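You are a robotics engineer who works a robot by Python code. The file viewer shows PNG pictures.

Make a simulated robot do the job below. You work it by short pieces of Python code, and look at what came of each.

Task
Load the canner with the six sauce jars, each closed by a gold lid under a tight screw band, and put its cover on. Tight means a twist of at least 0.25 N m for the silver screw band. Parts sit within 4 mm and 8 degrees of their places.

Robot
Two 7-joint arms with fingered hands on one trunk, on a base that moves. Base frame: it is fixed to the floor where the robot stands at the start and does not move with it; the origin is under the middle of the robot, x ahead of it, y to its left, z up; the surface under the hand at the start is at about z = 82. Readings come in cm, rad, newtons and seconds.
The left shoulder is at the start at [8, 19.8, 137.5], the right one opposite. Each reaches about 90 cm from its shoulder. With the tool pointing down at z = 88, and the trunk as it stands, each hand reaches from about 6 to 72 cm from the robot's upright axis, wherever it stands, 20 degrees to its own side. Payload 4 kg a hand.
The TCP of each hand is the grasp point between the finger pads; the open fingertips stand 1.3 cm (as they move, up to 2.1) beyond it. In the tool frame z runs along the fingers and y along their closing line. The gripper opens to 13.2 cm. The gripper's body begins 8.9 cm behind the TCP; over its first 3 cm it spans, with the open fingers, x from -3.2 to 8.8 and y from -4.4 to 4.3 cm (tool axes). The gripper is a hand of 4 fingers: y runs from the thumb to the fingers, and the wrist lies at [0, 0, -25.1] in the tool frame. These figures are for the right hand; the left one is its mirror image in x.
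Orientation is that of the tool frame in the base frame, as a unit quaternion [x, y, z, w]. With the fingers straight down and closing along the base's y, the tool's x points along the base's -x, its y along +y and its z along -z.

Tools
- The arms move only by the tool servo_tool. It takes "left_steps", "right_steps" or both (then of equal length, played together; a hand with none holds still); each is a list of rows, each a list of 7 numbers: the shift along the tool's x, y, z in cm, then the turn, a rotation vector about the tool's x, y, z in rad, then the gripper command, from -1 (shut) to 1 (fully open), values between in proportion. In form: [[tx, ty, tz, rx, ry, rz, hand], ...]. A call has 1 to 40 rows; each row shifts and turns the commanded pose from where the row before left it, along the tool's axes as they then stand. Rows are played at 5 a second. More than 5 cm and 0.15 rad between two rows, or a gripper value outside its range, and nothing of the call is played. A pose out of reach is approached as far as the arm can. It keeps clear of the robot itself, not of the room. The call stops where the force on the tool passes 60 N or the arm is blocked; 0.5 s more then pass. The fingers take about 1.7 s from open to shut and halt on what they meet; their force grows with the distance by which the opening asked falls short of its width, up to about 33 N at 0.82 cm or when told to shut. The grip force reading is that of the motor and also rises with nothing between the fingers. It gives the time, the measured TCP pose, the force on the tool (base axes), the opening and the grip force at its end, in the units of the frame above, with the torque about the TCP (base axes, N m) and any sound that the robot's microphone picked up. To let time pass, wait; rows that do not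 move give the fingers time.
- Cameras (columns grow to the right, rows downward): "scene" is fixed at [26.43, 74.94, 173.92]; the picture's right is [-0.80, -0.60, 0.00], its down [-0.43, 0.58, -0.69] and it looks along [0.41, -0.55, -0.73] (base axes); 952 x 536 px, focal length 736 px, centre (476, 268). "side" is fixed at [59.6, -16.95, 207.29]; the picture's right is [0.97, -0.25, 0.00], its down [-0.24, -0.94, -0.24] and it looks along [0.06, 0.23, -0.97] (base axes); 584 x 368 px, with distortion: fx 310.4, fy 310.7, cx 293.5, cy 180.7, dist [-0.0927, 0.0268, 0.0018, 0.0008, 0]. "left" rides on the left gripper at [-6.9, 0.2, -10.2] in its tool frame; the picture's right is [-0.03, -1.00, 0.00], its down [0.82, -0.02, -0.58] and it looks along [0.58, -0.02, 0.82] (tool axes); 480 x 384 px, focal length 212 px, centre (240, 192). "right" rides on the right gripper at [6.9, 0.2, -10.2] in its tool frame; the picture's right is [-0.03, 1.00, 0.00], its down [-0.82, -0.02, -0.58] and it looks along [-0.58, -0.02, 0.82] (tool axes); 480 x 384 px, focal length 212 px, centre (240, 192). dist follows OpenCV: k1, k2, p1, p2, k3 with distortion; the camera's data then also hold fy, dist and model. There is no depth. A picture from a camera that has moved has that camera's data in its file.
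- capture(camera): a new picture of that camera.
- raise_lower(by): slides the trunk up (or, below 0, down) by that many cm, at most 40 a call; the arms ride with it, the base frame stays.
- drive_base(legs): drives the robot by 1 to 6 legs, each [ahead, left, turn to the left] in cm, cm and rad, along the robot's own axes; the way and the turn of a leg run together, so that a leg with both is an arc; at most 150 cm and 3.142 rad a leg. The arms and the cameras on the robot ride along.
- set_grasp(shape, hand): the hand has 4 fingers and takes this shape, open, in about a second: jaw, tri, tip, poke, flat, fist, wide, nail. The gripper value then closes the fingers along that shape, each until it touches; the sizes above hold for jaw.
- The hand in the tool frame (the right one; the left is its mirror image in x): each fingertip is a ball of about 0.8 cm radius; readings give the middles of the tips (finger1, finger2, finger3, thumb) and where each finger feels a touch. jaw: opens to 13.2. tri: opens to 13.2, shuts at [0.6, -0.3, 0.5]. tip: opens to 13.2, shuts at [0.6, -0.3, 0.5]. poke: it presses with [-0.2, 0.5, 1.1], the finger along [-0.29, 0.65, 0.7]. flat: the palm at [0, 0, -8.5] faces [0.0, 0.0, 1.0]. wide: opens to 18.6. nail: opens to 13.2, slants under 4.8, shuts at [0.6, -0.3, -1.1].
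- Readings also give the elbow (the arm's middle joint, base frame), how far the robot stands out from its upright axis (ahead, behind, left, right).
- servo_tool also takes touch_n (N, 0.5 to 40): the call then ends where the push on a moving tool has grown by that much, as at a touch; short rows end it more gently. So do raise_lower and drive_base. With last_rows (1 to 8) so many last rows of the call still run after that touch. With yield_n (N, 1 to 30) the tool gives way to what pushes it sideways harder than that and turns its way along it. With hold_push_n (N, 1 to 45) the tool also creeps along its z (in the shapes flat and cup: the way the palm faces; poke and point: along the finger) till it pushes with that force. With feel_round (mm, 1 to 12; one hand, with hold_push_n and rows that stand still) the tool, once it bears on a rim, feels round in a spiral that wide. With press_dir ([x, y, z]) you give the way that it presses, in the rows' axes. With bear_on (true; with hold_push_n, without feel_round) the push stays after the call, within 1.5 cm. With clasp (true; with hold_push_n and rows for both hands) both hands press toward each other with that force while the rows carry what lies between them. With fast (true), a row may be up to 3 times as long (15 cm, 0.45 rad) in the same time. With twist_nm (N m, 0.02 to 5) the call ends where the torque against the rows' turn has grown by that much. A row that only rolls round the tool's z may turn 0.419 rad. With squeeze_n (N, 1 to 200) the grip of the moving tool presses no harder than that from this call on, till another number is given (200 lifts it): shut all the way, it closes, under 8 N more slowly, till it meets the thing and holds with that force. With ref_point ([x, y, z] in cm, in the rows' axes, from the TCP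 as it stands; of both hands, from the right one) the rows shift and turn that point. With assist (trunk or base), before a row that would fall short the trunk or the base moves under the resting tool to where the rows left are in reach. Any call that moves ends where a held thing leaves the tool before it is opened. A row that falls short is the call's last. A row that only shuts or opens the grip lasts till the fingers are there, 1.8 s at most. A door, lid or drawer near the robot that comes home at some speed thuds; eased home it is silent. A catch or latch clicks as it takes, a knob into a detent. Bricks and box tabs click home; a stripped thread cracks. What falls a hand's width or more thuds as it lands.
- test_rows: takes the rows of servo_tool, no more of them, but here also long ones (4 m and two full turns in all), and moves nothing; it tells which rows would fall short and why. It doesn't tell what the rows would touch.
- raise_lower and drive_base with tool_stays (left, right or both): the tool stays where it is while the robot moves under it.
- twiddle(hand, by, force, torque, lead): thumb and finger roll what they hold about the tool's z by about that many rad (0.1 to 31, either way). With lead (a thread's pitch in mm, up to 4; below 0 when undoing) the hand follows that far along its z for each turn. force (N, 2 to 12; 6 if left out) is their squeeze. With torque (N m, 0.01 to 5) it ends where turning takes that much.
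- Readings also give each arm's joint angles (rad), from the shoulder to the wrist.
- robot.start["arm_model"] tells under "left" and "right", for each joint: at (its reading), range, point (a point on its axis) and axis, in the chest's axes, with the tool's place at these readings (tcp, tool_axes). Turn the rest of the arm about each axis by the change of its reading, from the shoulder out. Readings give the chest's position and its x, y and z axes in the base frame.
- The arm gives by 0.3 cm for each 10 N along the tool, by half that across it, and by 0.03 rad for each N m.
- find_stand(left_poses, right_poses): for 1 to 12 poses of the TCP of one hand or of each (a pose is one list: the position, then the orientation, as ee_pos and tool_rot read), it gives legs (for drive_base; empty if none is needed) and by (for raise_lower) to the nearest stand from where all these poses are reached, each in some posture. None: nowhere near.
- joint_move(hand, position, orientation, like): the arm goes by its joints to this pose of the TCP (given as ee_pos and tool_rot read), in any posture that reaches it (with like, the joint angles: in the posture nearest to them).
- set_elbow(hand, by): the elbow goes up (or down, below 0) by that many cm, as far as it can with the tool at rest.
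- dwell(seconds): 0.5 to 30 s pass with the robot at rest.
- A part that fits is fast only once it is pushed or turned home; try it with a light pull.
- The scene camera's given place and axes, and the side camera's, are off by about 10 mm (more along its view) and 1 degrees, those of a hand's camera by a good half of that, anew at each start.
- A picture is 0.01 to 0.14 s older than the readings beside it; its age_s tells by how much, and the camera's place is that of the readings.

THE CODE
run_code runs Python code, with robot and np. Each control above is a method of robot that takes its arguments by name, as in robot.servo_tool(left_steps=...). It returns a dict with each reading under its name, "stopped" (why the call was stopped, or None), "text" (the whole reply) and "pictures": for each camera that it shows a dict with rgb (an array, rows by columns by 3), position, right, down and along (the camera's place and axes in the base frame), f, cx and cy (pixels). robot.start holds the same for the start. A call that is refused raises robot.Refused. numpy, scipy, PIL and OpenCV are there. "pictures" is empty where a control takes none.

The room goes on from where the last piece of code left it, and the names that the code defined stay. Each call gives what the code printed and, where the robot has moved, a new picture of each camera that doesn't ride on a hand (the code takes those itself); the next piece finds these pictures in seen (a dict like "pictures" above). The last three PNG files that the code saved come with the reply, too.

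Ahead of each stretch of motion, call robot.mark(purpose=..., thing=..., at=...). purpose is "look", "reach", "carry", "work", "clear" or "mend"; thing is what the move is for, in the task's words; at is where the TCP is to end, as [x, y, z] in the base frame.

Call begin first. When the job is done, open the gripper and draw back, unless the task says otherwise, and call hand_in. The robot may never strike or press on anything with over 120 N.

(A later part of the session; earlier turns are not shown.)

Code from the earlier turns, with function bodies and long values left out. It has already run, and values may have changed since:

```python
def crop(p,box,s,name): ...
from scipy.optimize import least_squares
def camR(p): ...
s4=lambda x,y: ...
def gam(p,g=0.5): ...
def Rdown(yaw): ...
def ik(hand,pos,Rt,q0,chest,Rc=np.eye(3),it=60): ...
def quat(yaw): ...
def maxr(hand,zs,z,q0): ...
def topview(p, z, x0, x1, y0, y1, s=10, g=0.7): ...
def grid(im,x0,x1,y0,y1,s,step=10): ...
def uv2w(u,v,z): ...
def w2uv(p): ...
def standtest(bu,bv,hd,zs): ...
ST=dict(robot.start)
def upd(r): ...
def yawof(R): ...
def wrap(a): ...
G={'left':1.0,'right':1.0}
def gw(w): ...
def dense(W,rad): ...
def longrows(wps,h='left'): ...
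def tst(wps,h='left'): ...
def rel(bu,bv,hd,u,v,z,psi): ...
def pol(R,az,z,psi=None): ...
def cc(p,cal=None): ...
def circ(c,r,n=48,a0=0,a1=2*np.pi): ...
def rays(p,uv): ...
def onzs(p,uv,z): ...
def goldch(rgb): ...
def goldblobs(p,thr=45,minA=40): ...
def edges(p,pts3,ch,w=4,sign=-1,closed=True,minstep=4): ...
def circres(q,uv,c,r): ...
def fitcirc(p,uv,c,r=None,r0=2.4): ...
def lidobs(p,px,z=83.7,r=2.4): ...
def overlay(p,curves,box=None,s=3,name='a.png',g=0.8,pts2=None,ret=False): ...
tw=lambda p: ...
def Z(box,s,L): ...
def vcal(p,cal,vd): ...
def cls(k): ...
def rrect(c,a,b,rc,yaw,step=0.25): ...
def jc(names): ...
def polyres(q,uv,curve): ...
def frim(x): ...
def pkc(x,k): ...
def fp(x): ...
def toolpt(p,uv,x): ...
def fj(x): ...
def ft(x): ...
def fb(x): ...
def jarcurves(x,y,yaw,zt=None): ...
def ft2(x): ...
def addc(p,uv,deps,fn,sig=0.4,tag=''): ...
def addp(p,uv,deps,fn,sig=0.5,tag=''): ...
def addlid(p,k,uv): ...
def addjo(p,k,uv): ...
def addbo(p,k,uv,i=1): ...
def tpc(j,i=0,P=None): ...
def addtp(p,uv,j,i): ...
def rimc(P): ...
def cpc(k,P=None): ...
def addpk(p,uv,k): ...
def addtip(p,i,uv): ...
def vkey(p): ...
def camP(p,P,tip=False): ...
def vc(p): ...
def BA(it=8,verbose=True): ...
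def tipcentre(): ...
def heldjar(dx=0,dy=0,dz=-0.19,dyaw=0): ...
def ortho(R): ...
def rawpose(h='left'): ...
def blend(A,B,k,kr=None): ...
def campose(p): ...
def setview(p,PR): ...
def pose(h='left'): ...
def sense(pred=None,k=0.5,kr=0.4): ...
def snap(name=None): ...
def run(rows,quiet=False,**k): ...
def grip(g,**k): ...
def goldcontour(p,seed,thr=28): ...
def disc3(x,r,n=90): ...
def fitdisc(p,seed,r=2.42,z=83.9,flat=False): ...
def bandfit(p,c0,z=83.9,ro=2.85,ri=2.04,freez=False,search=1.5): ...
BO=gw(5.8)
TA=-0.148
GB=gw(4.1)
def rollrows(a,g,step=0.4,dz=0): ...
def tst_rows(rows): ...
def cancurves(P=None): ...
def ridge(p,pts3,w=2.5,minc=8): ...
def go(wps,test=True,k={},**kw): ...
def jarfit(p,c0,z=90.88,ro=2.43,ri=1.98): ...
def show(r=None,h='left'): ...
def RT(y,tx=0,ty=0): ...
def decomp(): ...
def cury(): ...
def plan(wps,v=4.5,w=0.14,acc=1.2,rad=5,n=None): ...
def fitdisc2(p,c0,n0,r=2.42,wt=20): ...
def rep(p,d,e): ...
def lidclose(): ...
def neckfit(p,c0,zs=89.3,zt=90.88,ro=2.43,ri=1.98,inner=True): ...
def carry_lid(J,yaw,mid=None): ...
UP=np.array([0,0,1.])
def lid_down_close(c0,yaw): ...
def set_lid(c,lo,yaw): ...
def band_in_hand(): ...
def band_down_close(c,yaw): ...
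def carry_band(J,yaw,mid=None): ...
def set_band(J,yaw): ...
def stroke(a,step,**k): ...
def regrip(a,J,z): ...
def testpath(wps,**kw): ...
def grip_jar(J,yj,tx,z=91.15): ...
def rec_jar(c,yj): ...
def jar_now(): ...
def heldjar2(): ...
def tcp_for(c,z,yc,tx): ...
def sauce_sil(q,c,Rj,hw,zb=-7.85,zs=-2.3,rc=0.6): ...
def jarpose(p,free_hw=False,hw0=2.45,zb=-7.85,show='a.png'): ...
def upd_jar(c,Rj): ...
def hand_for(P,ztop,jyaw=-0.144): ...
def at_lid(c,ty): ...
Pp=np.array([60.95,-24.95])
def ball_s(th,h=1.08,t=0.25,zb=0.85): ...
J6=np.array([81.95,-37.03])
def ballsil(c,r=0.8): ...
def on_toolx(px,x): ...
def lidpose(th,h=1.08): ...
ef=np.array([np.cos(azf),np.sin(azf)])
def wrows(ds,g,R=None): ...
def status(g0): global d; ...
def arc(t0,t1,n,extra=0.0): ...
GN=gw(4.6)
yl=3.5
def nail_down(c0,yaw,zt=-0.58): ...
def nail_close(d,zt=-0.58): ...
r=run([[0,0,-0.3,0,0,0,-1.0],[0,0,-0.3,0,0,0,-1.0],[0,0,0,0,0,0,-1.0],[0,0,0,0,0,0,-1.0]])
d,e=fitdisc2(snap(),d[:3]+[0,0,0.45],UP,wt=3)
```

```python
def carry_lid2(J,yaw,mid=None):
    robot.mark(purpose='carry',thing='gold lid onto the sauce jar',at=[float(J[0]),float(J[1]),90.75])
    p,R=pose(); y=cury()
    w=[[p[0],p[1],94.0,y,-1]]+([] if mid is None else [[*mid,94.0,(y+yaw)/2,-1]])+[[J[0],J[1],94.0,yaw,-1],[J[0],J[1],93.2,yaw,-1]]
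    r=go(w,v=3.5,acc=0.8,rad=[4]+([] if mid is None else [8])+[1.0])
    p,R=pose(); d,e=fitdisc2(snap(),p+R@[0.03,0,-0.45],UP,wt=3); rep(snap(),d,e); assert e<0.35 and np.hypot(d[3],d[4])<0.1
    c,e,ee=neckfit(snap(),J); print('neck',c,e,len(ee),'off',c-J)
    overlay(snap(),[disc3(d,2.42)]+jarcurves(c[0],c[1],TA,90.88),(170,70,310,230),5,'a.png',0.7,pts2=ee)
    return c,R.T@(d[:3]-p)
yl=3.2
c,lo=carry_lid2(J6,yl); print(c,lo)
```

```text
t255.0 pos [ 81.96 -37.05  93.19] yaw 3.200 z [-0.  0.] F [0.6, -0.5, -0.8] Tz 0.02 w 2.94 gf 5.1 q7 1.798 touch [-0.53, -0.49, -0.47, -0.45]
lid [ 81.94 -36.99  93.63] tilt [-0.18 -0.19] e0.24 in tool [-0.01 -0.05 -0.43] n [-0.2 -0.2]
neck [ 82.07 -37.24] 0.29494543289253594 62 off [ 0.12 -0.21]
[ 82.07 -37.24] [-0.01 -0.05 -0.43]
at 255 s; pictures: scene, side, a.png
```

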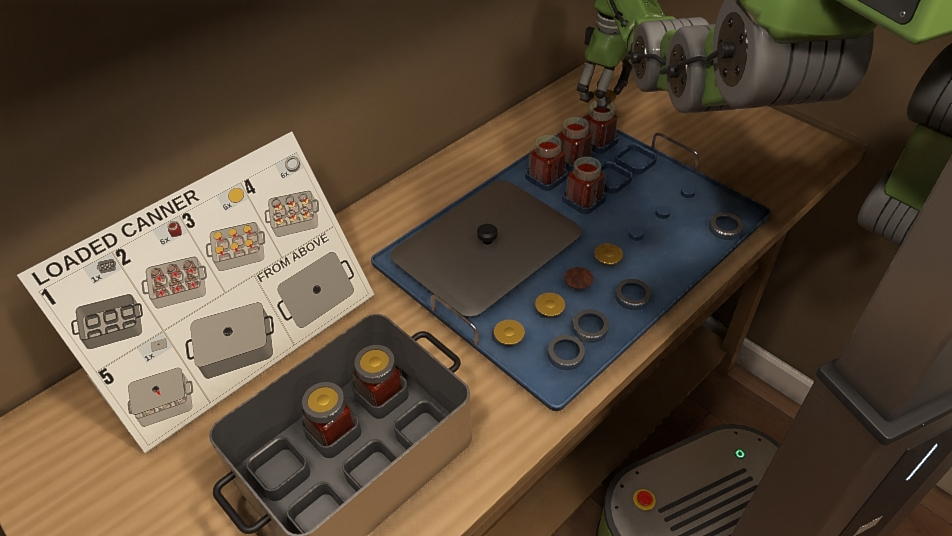

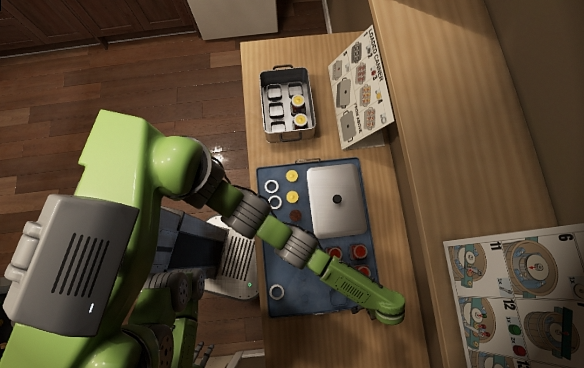

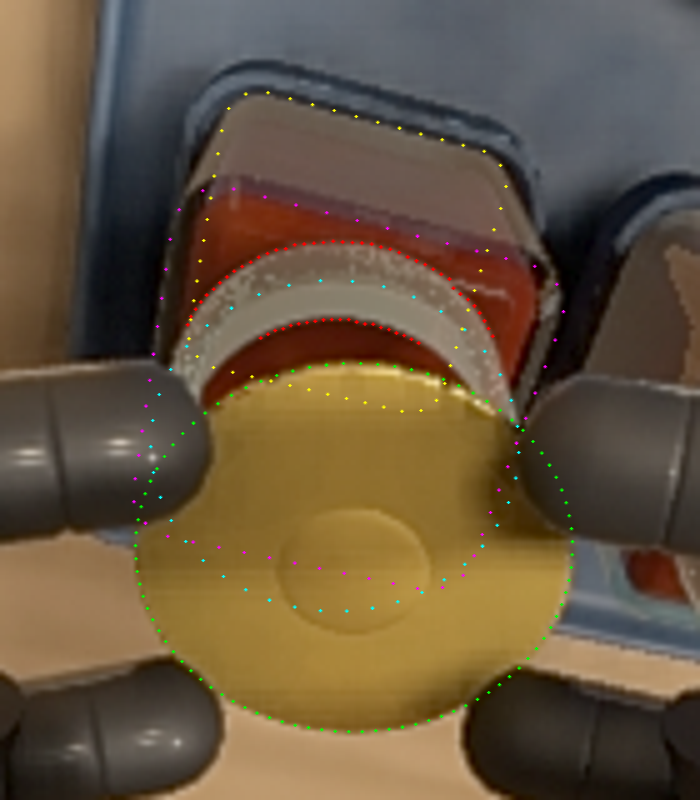

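```python
def set_lid2(c,lo,yaw):
    t=c-(Rdown(yaw)@lo)[:2]
    r=go([[t[0],t[1],91.7,yaw,-1],[t[0],t[1],90.6,yaw,-1]],v=0.4,rad=0.3,k=dict(touch_n=1.5))
    p,R=pose(); d,e=fitdisc2(snap(),p+R@lo,UP,wt=3); rep(snap(),d,e)
    n,e2,ee=neckfit(snap(),c,inner=False); print('neck',n,e2,'lid-neck',d[:2]-n)
    assert p[2]<91.0 and np.linalg.norm(d[:2]-n)<0.25
    robot.mark(purpose='clear',thing='gold lid, now on the jar',at=[float(t[0]),float(t[1]),94.0])
    r=grip(gw(4.6),squeeze_n=12)
    p,R=pose(); d,e=fitdisc2(snap(),np.r_[c,91.19],UP,wt=3); rep(snap(),d,e)
    n,e2,ee=neckfit(snap(),c,inner=False); print('neck',n,e2,'lid-neck',d[:2]-n)
    overlay(snap(),[disc3(d,2.42)],(130,70,350,290),4.5,'a.png',0.6,pts2=ee)
    assert np.linalg.norm(d[:2]-n)<0.22 and np.hypot(d[3],d[4])<0.06
    return (d[:2]+n)/2
J=set_lid2(c,lo,yl); print(J)
```

```text
t257.6 pos [ 82.16 -37.28  90.59] yaw 3.201 z [-0.  -0.1] F [-0.1, 0.9, 0.5] Tz 0.0 w 2.94 gf 4.6 q7 1.881 touch [-0.43, -0.55, -0.59, -0.46]
   > stopped in row 7 (left hand): the force on the tool changed by as much as was asked; the commanded pose now lies on the row's line
lid [ 82.1  -37.21  91.13] tilt [-0.55  0.89] e0.18 in tool [-0.06 -0.07 -0.54] n [ 0.9 -0.5]
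neck [ 81.98 -37.15] 0.19773838773961086 lid-neck [ 0.11 -0.06]
t258.9 pos [ 82.15 -37.27  90.6 ] yaw 3.201 z [ 0.  -0.1] F [-0.1, 0.2, 0.8] Tz 0.03 w 4.78 gf 0.0 q7 1.88 touch None
lid [ 82.07 -37.2   91.  ] tilt [ 0.51 -0.09] e0.10 in tool [-0.07 -0.07 -0.41] n [-0.1  0.5]
neck [ 81.98 -37.15] 0.16926886538041863 lid-neck [ 0.1  -0.05]
[ 82.03 -37.18]
at 259 s; pictures: scene, side, a.png
```

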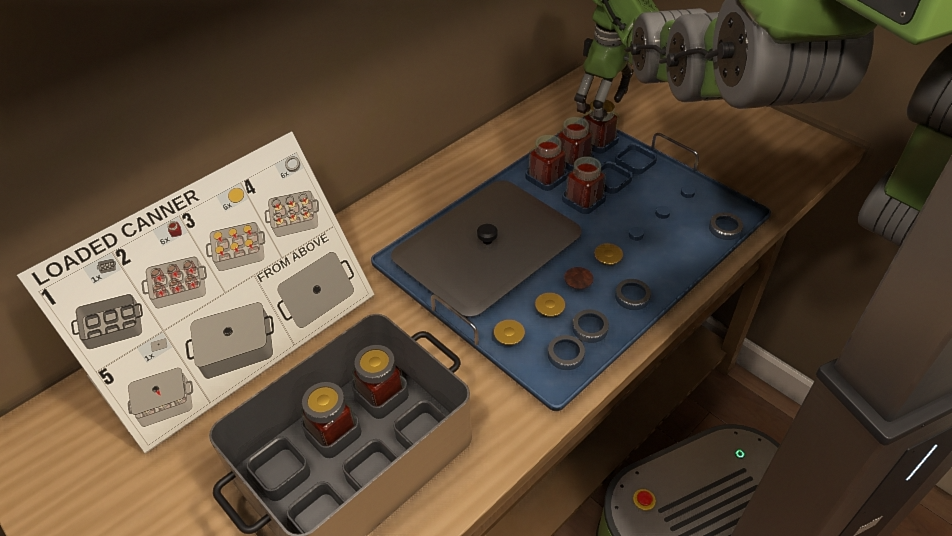

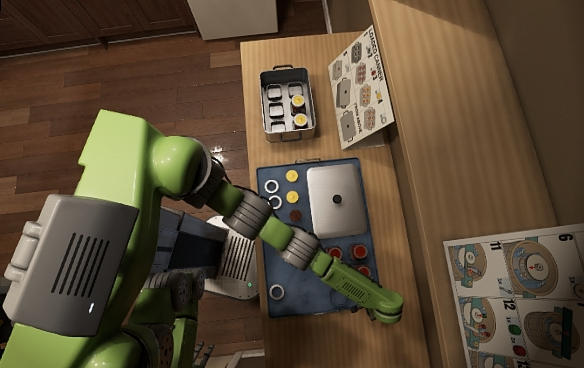

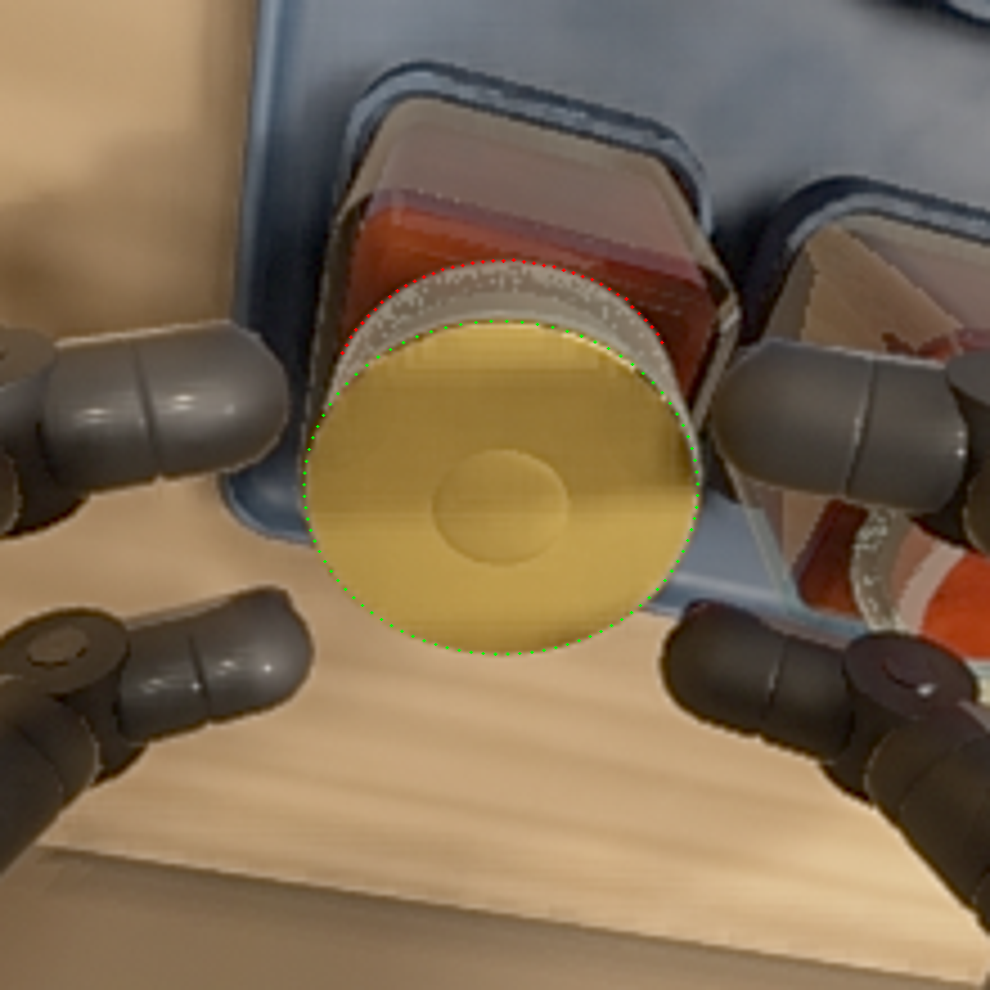

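```python
def to_band(b,yb,mid=None):
    robot.mark(purpose='reach',thing='silver screw band',at=[float(b[0]),float(b[1]),84.15])
    p=pose()[0]; y=cury()
    w=[[p[0],p[1],94.3,y,GN]]+([] if mid is None else [[*mid,94.3,(y+yb)/2,gw(7)]])+[[b[0],b[1],92.5,yb,1.0],[b[0],b[1],91.0,yb,1.0]]
    r=go(w,v=4.3,acc=1.0,rad=[2.5]+([] if mid is None else [8])+[1.5])
    r=upd(robot.set_grasp(shape='jaw',hand='left')); G['left']=1.0; sense()
    c,e,eo,ei=bandfit(snap(),b,83.85,search=0.9); print(c,e)
    assert np.linalg.norm(c[:2]-b)<1.2 and e<0.6
    r=go([[c[0],c[1],87.2,yb,BO],[c[0],c[1],86.0,yb,BO]],v=1.0,rad=0.3,k=dict(squeeze_n=12))
    c,e,eo,ei=bandfit(snap(),c,83.85,search=0.3); print(c,e,len(eo),len(ei))
    overlay(snap(),[circ(c,2.85,60),circ(c,2.04,48)],None,2.5,'a.png',0.7,pts2=np.vstack([eo,ei]))
    return c
yb=3.2
c=to_band(np.array([50.05,-27.8]),yb)
```

```text
t262.0 pos [ 50.   -27.68  91.01] yaw 3.201 z [ 0.1 -0. ] F [0.0, 0.4, -0.1] Tz 0.0 w 13.1 gf 0.1 q7 1.866 touch None
[ 50.15 -27.91  83.85] 0.22041201386365805
t264.5 pos [ 50.17 -27.93  86.04] yaw 3.201 z [ 0.1 -0.1] F [-0.4, 0.4, 0.6] Tz -0.03 w 6.17 gf 2.1 q7 2.068 touch None
[ 50.11 -27.86  83.85] 0.29722841691860763 42 48
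at 264 s; pictures: scene, side, a.png
```

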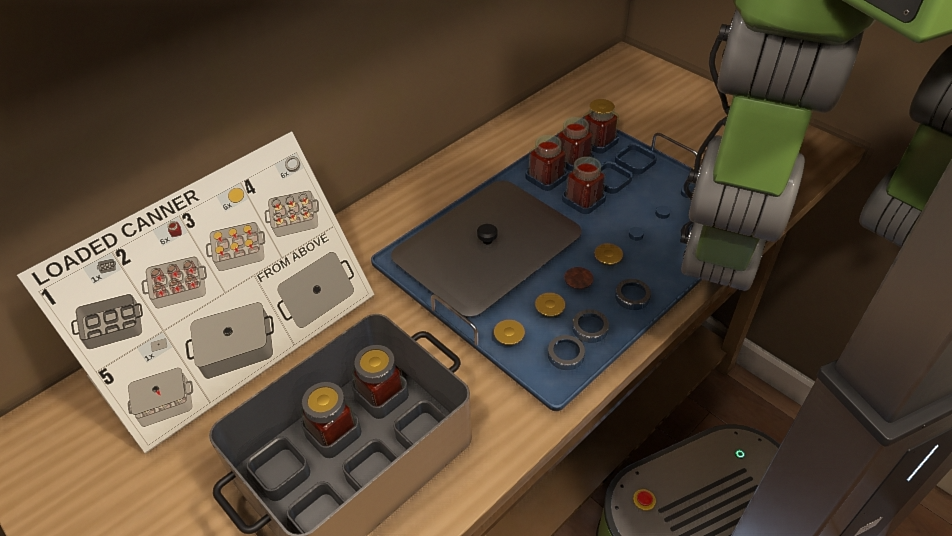

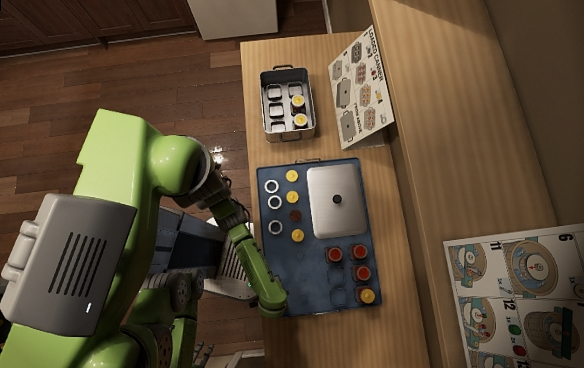

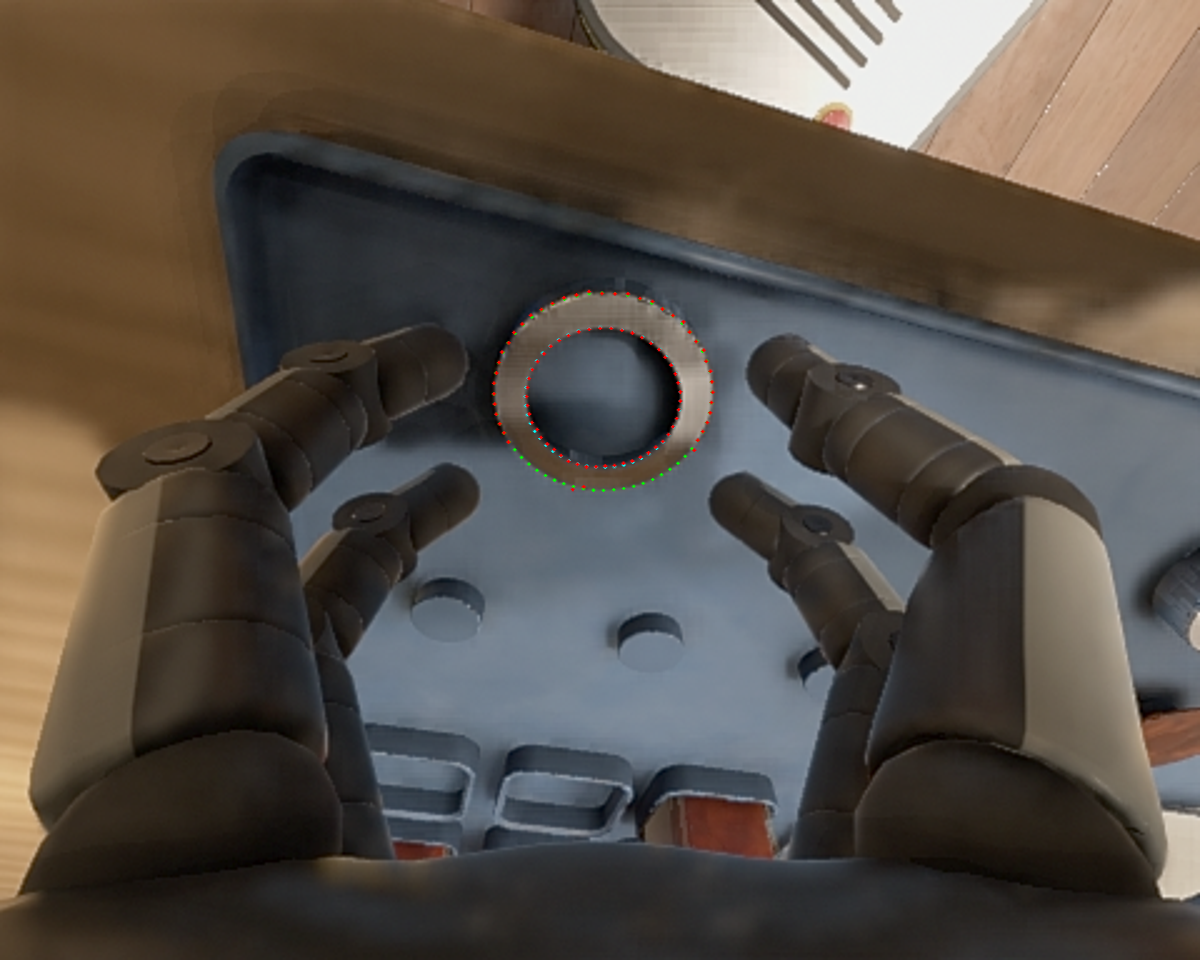

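```python
(t,e),r=band_down_close(c,yb)
assert sum(x is not None for x in r['left_touch'])==4 and 4.1<r['left_width']<4.6
tb,c=carry_band(J,4.55)
```

```text
t265.7 pos [ 50.11 -27.93  84.15] yaw 3.199 z [0. 0.] F [-0.3, 0.4, 0.5] Tz 0.02 w 5.53 gf 0.1 q7 2.124 touch None
t266.9 pos [ 50.1  -27.95  84.14] yaw 3.198 z [0. 0.] F [-0.3, 0.8, 0.3] Tz -0.01 w 4.41 gf 8.0 q7 2.126 touch [0.48, 0.39, 0.52, 0.57]
band in tool [0.01 0.01 0.32] e 0.44
Traceback (most recent call last):
  File "code131", line 3, in <module>
    tb,c=carry_band(J,4.55)
         ~~~~~~~~~~^^^^^^^^
  File "code85", line 5, in carry_band
    r=go(w,v=4.0,acc=0.9,rad=[5]+([] if mid is None else [8])+[1.2])
  File "code65", line 7, in go
    if 'every row' not in t: raise RuntimeError(t)
                             ^^^^^^^^^^^^^^^^^^^^^
RuntimeError: left hand would fall short: row 16, 17 (row 16: joint 7 at its end (1 is at the shoulder); short by 1.2 cm and 0.052 rad; another posture of the arm reaches the last pose; with assist the robot looks for a place from which the rows are in reach)
at 267 s; pictures: scene, side
```

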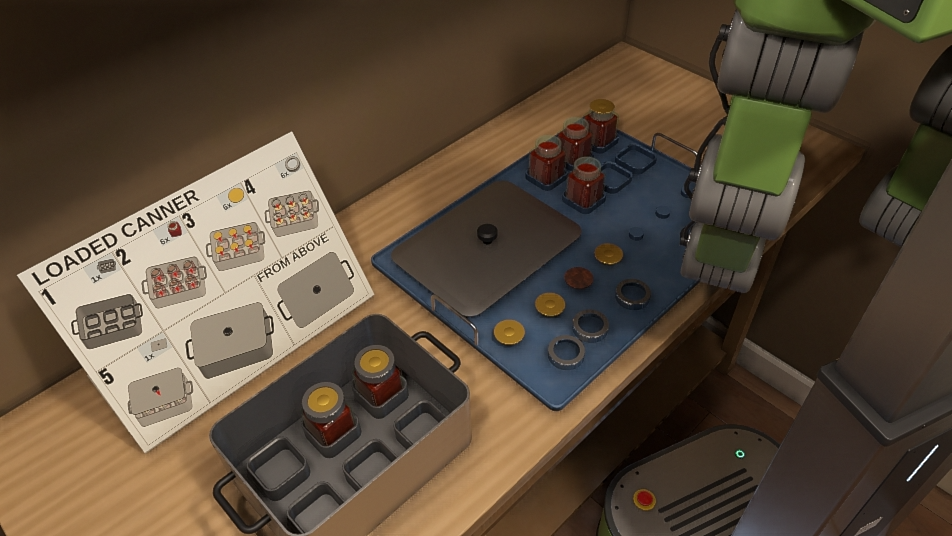

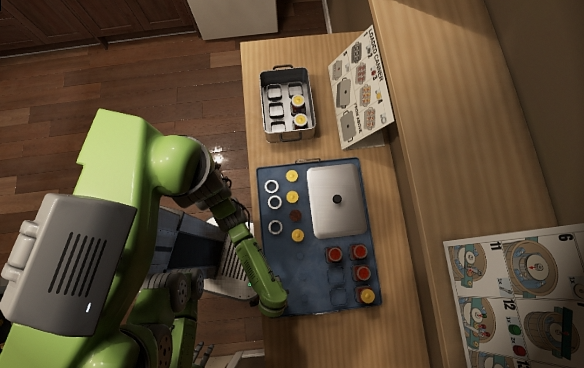

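```python
yw=4.15
tb,c=carry_band(J,yw)
```

```text
t270.5 pos [ 82.1  -37.24  93.89] yaw 4.149 z [-0.   0.2] F [-0.6, 0.7, 0.0] Tz 0.0 w 4.41 gf 7.9 q7 2.74 touch [0.53, 0.35, 0.46, 0.48]
band in tool [ 0.04 -0.01  0.29] e 0.15
neck [ 81.96 -37.07] 0.09 37 off [-0.06  0.1 ]
at 271 s; pictures: scene, side, a.png
```

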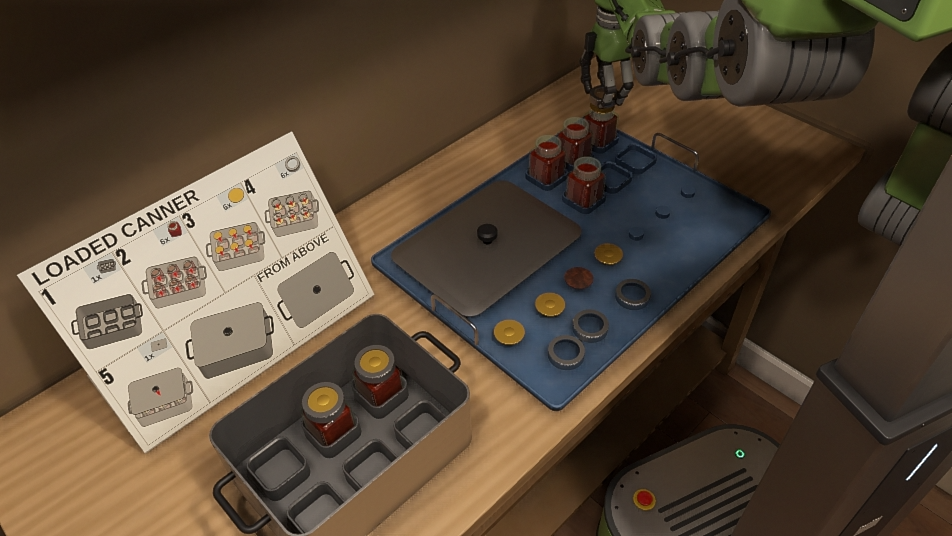

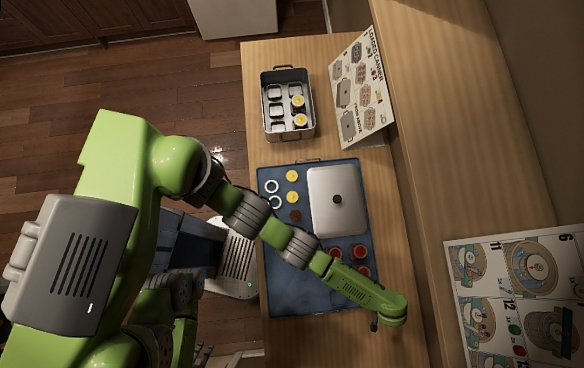

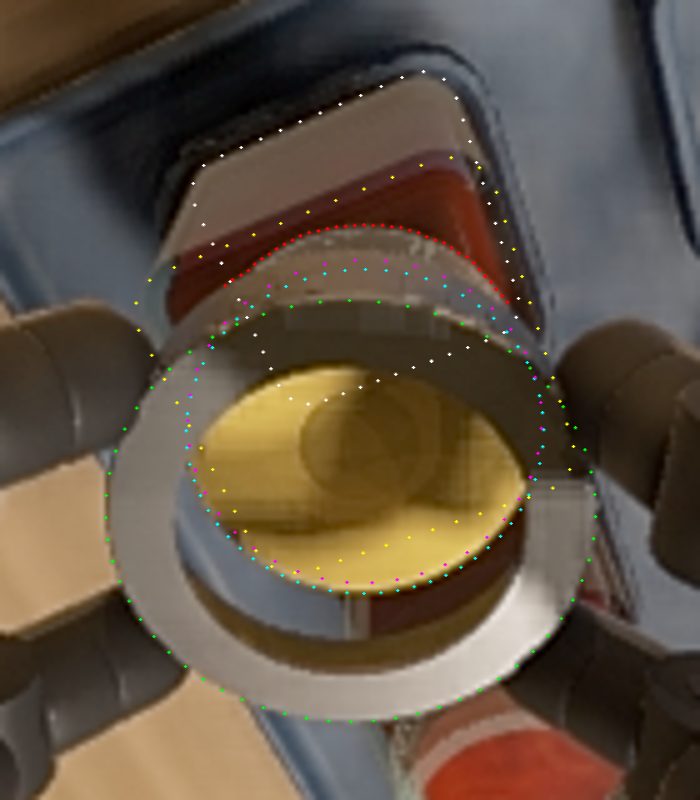

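```python
def set_band(J,yaw,tb):
    o=0.5*(np.array([tb[0],tb[1],0])+[0.03,-0.05,0]); t=J-(Rdown(yaw)@o)[:2]
    r=go([[t[0],t[1],93.1,yaw,GB],[t[0],t[1],91.8,yaw,GB]],v=0.35,rad=0.2,k=dict(touch_n=3))
    tb,e=band_in_hand(); z=pose()[0][2]-tb[2]; print('band top',z)
    assert z<92.05, 'band high'
    return r
J=0.25*J+0.75*c
r=set_band(J,yw,tb)
crop(gam(snap(),0.7),(150,70,330,250),5,'a.png')
robot.mark(purpose='work',thing='silver screw band, screwed on clockwise',at=[float(J[0]),float(J[1]),91.4])
print(tst_rows([[0,0,0,0,0,0.2,-1]]*28))
r=stroke(5.5,0.2,hold_push_n=3,twist_nm=0.18,squeeze_n=9); band_in_hand()
crop(gam(snap(),0.7),(110,40,370,280),4,'b.png')
```

```text
t272.3 pos [ 82.16 -37.26  92.5 ] yaw 4.145 z [0.  0.1] F [0.6, -0.1, -0.1] Tz -0.04 w 4.42 gf 8.2 q7 2.775 touch [0.55, 0.41, 0.48, 0.43]
   > stopped in row 7 (left hand): the force on the tool changed by as much as was asked; the commanded pose now lies on the row's line
band in tool [-0.06 -0.03  0.19] e 0.32
band top 92.30137102248466
Traceback (most recent call last):
  File "code133", line 8, in <module>
    r=set_band(J,yw,tb)
  File "code133", line 5, in set_band
    assert z<92.05, 'band high'
           ^^^^^^^
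AssertionError: band high
at 272 s; pictures: scene, side
```

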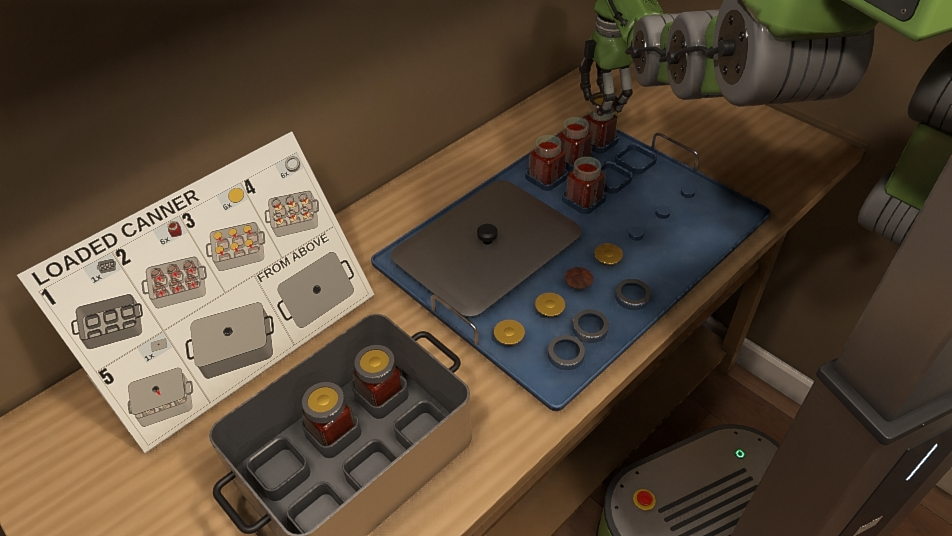

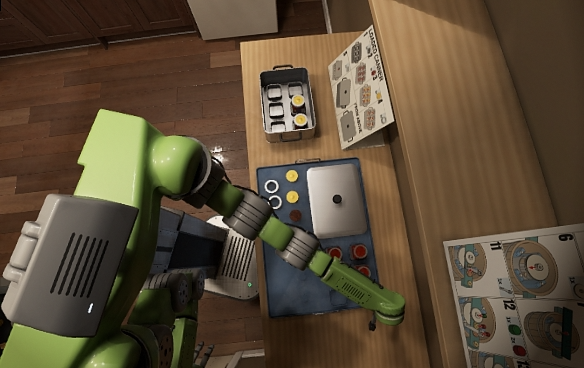

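```python
p,R=pose(); tb,e=band_in_hand(); c2,e2,ee=neckfit(snap(),J,inner=False); print(c2,e2,len(ee),(p+R@tb)[:2]-c2,rawpose()[0],campose(snap())[0],ST['chest position'],ST['left_fingertips'])
overlay(snap(),[circ(p+R@tb,2.85,60),circ([*c2,91.05],0.85,30)]+jarcurves(c2[0],c2[1],TA,90.88)[1:],(170,70,310,230),6,'a.png',0.6,pts2=ee)
```

```text
band in tool [-0.06 -0.03  0.19] e 0.32
[ 82.   -37.24] 0.5204183155876029 32 [ 0.1  -0.06] [ 82.02 -37.29  92.44] [ 82.16 -37.26  92.5 ] [24.97, -7.48, 138.58] [[-1.78, 2.88, 0.55], [1.76, 2.7, 0.39], [1.84, -2.74, 0.57], [-1.87, -2.91, 0.52]]
at 272 s; pictures: a.png
```

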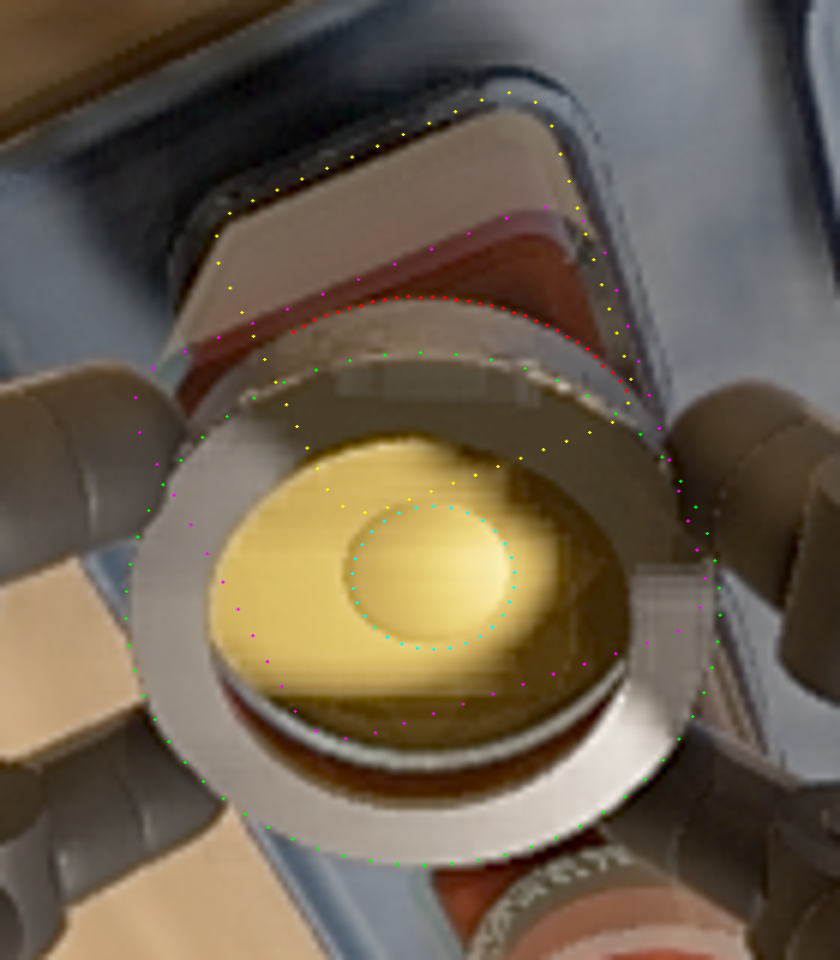

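```python
robot.mark(purpose='mend',thing='silver screw band, centred again over the jar',at=[82.0,-37.1,93.5])
r=run([[0,0,-0.5,0,0,0,GB],[0,0,-0.6,0,0,0,GB]])
p,R=pose(); tb,e=band_in_hand(); c2,e2,ee=neckfit(snap(),J,inner=False); print(c2,e2,len(ee),(p+R@tb)[:2]-c2,rawpose()[0],campose(snap())[0],ST['chest position'],ST['left_fingertips'])
overlay(snap(),[circ(p+R@tb,2.85,60),circ([*c2,91.05],0.85,30),circ([*c2,91.05],2.42,60)]+jarcurves(c2[0],c2[1],TA,90.88)[1:],(170,70,310,230),6,'a.png',0.6,pts2=ee)
```

```text
t273.2 pos [ 82.09 -37.25  93.65] yaw 4.145 z [0.1 0. ] F [0.1, 0.4, 0.7] Tz 0.0 w 4.42 gf 8.0 q7 2.742 touch [0.53, 0.38, 0.5, 0.32]
band in tool [ 0.04 -0.01  0.29] e 0.19
[ 82.06 -37.12] 0.09864327838660208 36 [ 0.04 -0.09] [ 82.08 -37.24  93.71] [ 82.09 -37.25  93.65] [24.91, -7.46, 138.58] [[-1.78, 2.88, 0.55], [1.76, 2.7, 0.39], [1.84, -2.74, 0.57], [-1.87, -2.91, 0.52]]
at 273 s; pictures: scene, side, a.png
```

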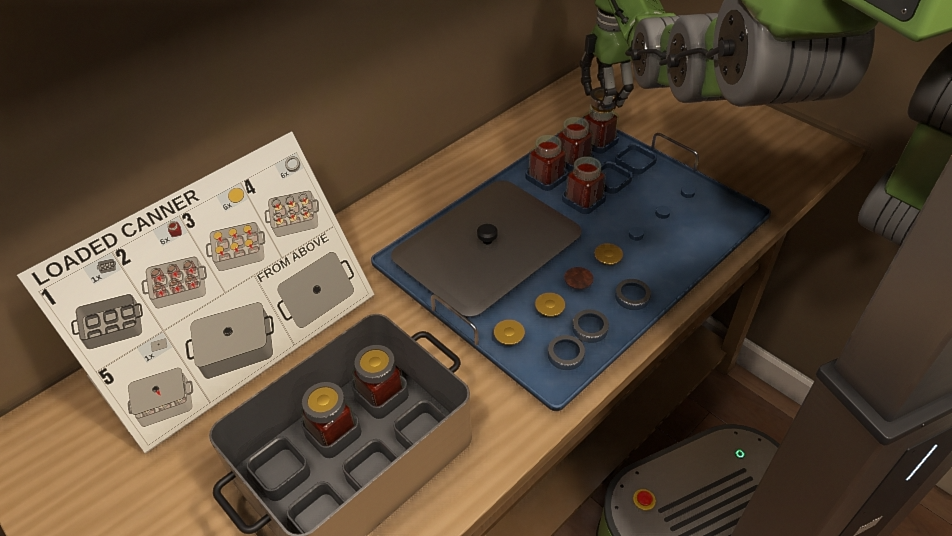

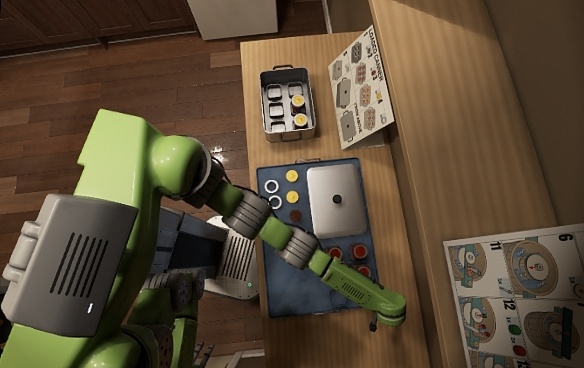

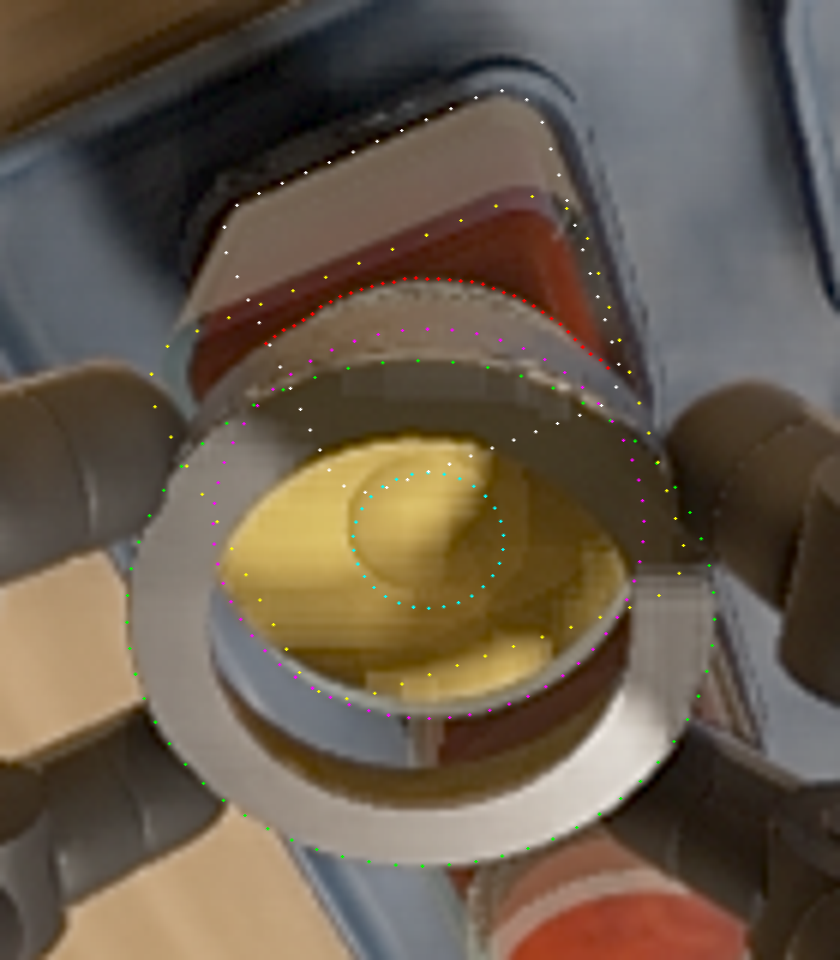

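```python
pic=snap(); q=vc(pic)
g=pic['rgb'][...,0].astype(float)-pic['rgb'][...,2]
ee=edges(pic,circ([c2[0]-0.14,c2[1]-0.23,91.05],2.42,120),g,2.5,minstep=8); w=onzs(q,ee,91.05)[:,:2]; cam=(q['position'][:2]-c2); cam/=np.linalg.norm(cam)
m=((w-c2)@cam<-1.2); s=least_squares(lambda x:np.linalg.norm(w[m]-x,axis=1)-2.42,c2,loss='cauchy',f_scale=0.03); cl=s.x; print(cl,m.sum(),np.median(abs(s.fun)),cl-c2)
b=(p+R@tb)[:2]; dl=np.r_[0.85*(cl-c2)+c2-b,0]; print(dl)
r=run(wrows([dl*1.1-0.2*UP,-0.3*UP,-0.3*UP,-0.25*UP,-0.2*UP,-0.1*UP],GB),touch_n=2)
p,R=pose(); tb,e=band_in_hand(); print((p+R@tb),cl)
overlay(snap(),[circ(p+R@tb,2.85,60),circ([*c2,91.05],0.85,30)]+jarcurves(c2[0],c2[1],TA,90.88)[1:],(170,70,310,230),6,'a.png',0.6)
```

```text
[ 81.98 -37.38] 36 0.009098728613619045 [-0.08 -0.26]
[-0.11 -0.14  0.  ]
t275.3 pos [ 81.91 -37.48  92.53] yaw 4.146 z [0.2 0.1] F [-0.3, 0.2, 0.5] Tz -0.02 w 4.28 gf 8.0 q7 2.782 touch [0.5, 0.53, 0.46, 0.51]
   > stopped in row 6 (left hand): the force on the tool changed by as much as was asked; the commanded pose now lies on the row's line
band in tool [-0.08 -0.03  0.21] e 0.33
[ 81.84 -37.53  92.32] [ 81.98 -37.38]
at 275 s; pictures: scene, side, a.png
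```

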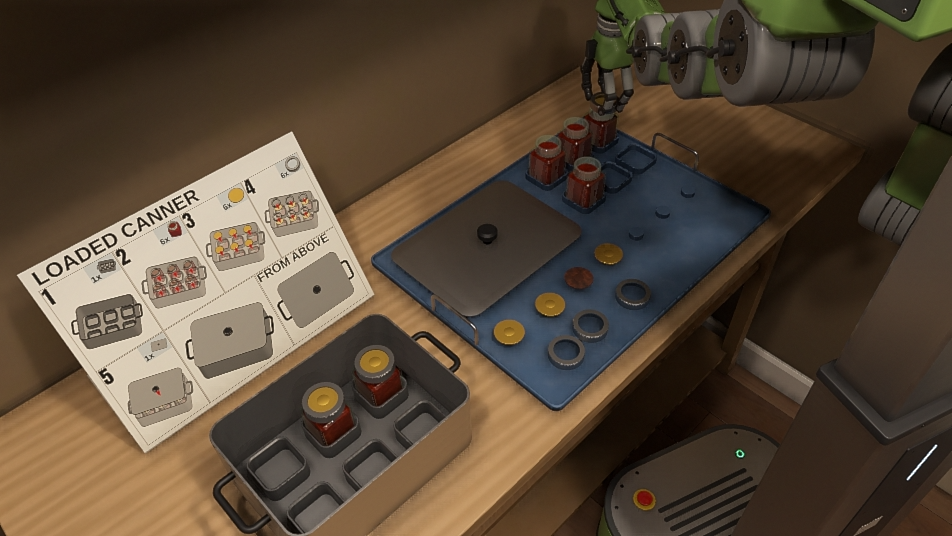

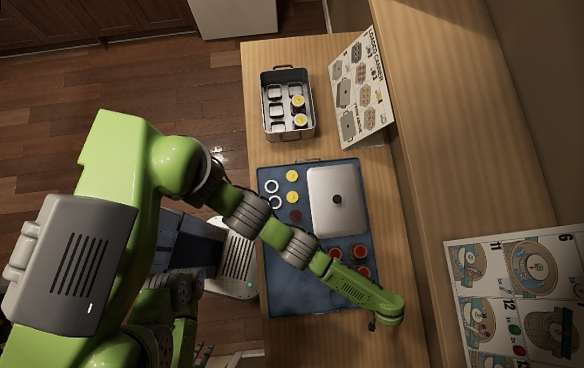

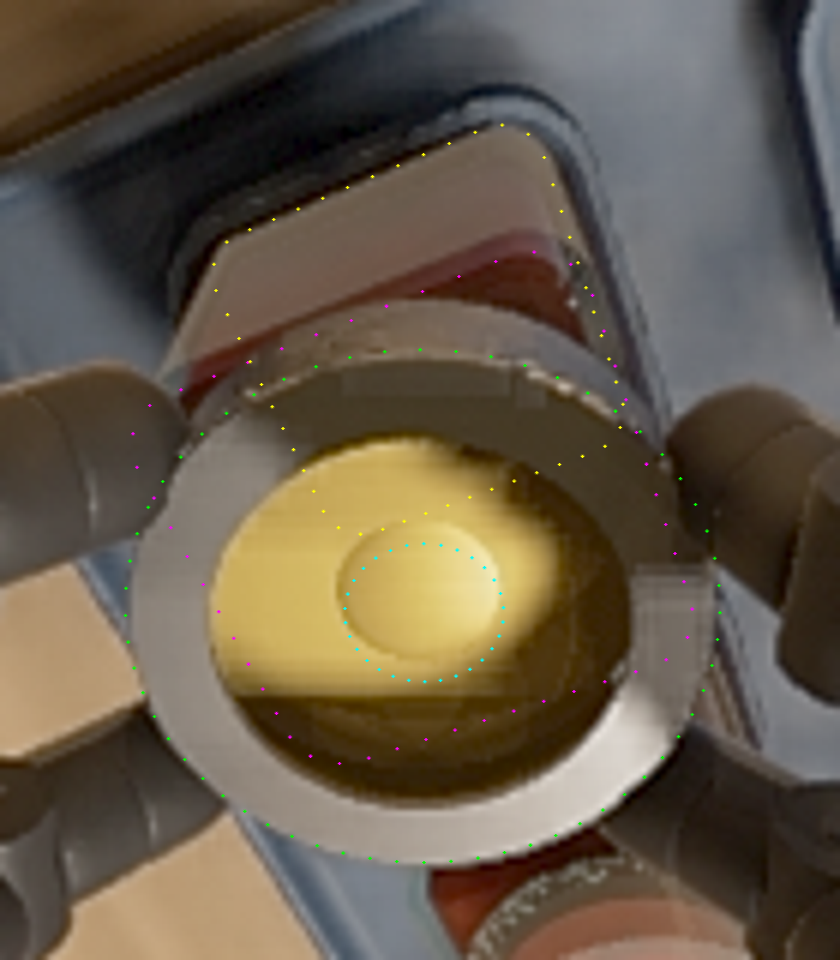

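```python
p,R=pose(); b=(p+R@[0.04,-0.02,0])[:2]; dl=np.r_[np.array([82.06,-37.11])-b,0]; print(dl)
r=run(wrows([dl*0.3,dl*0.3,dl*0.25,dl*0.15,0*dl,0*dl,0*dl],GB),hold_push_n=1.5)
p,R=pose(); print(r['left_mean force'],ST['left_fingertips'])
overlay(snap(),[circ(p+R@[0.04,-0.01,0.29],2.85,60),circ([*c2,91.05],0.85,30)]+jarcurves(c2[0],c2[1],TA,90.88)[1:],(170,70,310,230),6,'a.png',0.6)
```

```text
[0.15 0.32 0.  ]
t277.2 pos [ 82.06 -37.04  92.23] yaw 4.145 z [ 0. -0.] F [0.5, 0.5, -0.1] Tz -0.02 w 4.29 gf 8.3 q7 2.773 touch [0.38, 0.44, 0.44, 0.5]
[0.47, 0.16, 0.1] [[-1.78, 2.88, 0.55], [1.8, 2.74, 0.41], [1.78, -2.64, 0.35], [-1.81, -3.01, 0.52]]
at 277 s; pictures: scene, side, a.png
```

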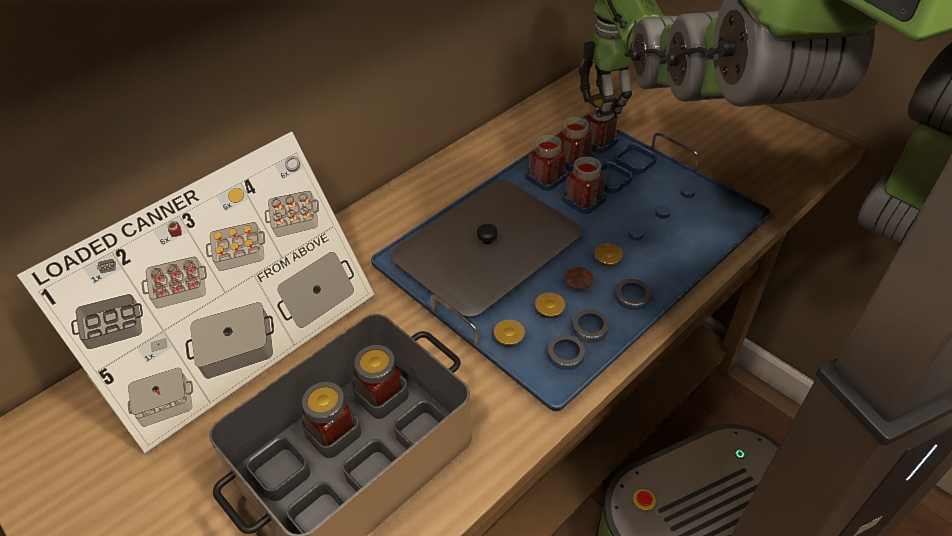

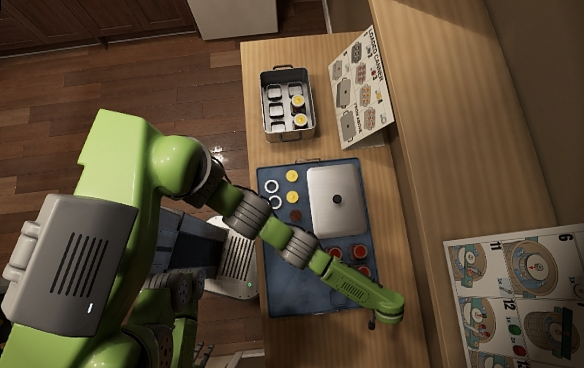

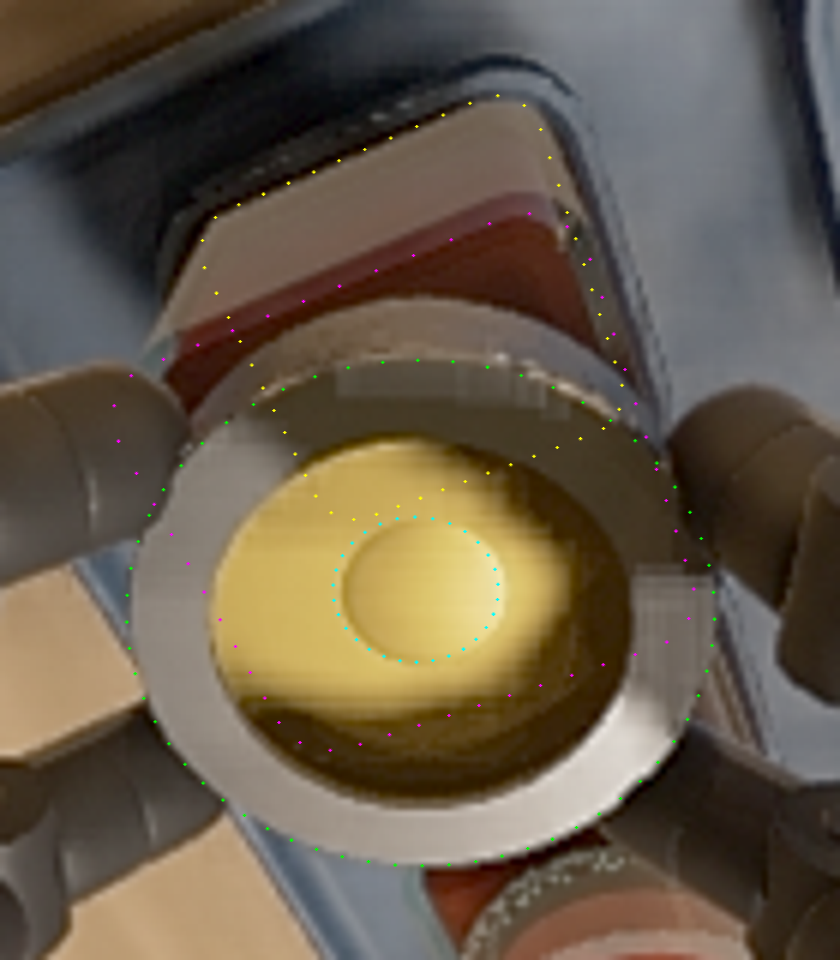

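```python
r=run([[0,0,0.15,0,0,0,GB]]*3,touch_n=3)
assert pose()[0][2]<92.2
J=pose()[0][:2].copy()
robot.mark(purpose='work',thing='silver screw band, screwed on clockwise',at=[float(J[0]),float(J[1]),91.4])
print(tst_rows([[0,0,0,0,0,0.2,-1]]*28))
r=stroke(5.5,0.2,hold_push_n=3,twist_nm=0.18,squeeze_n=9); band_in_hand()
crop(gam(snap(),0.7),(110,40,370,280),4,'b.png')
```

```text
t278.5 pos [ 82.11 -37.06  92.08] yaw 4.145 z [-0.1 -0.1] F [-0.8, 1.3, 1.5] Tz -0.01 w 4.34 gf 7.7 q7 2.78 touch [0.46, 0.42, 0.41, 0.47]
   > stopped in row 3 (left hand): the force on the tool changed by as much as was asked; the commanded pose now lies on the row's line
every row is in reach
t284.6 pos [ 82.02 -36.97  91.66] yaw -1.354 z [-0.2 -0.1] F [-2.5, 2.8, 4.5] Tz 0.04 w 4.24 gf 8.7 q7 -2.653 touch [0.54, 0.51, 0.34, 0.52]
turned 5.43 dz -0.42 None [0.05, 0.04, 0.04]
band in tool [-0.03 -0.    0.19] e 0.21
at 285 s; pictures: scene, side, b.png
```

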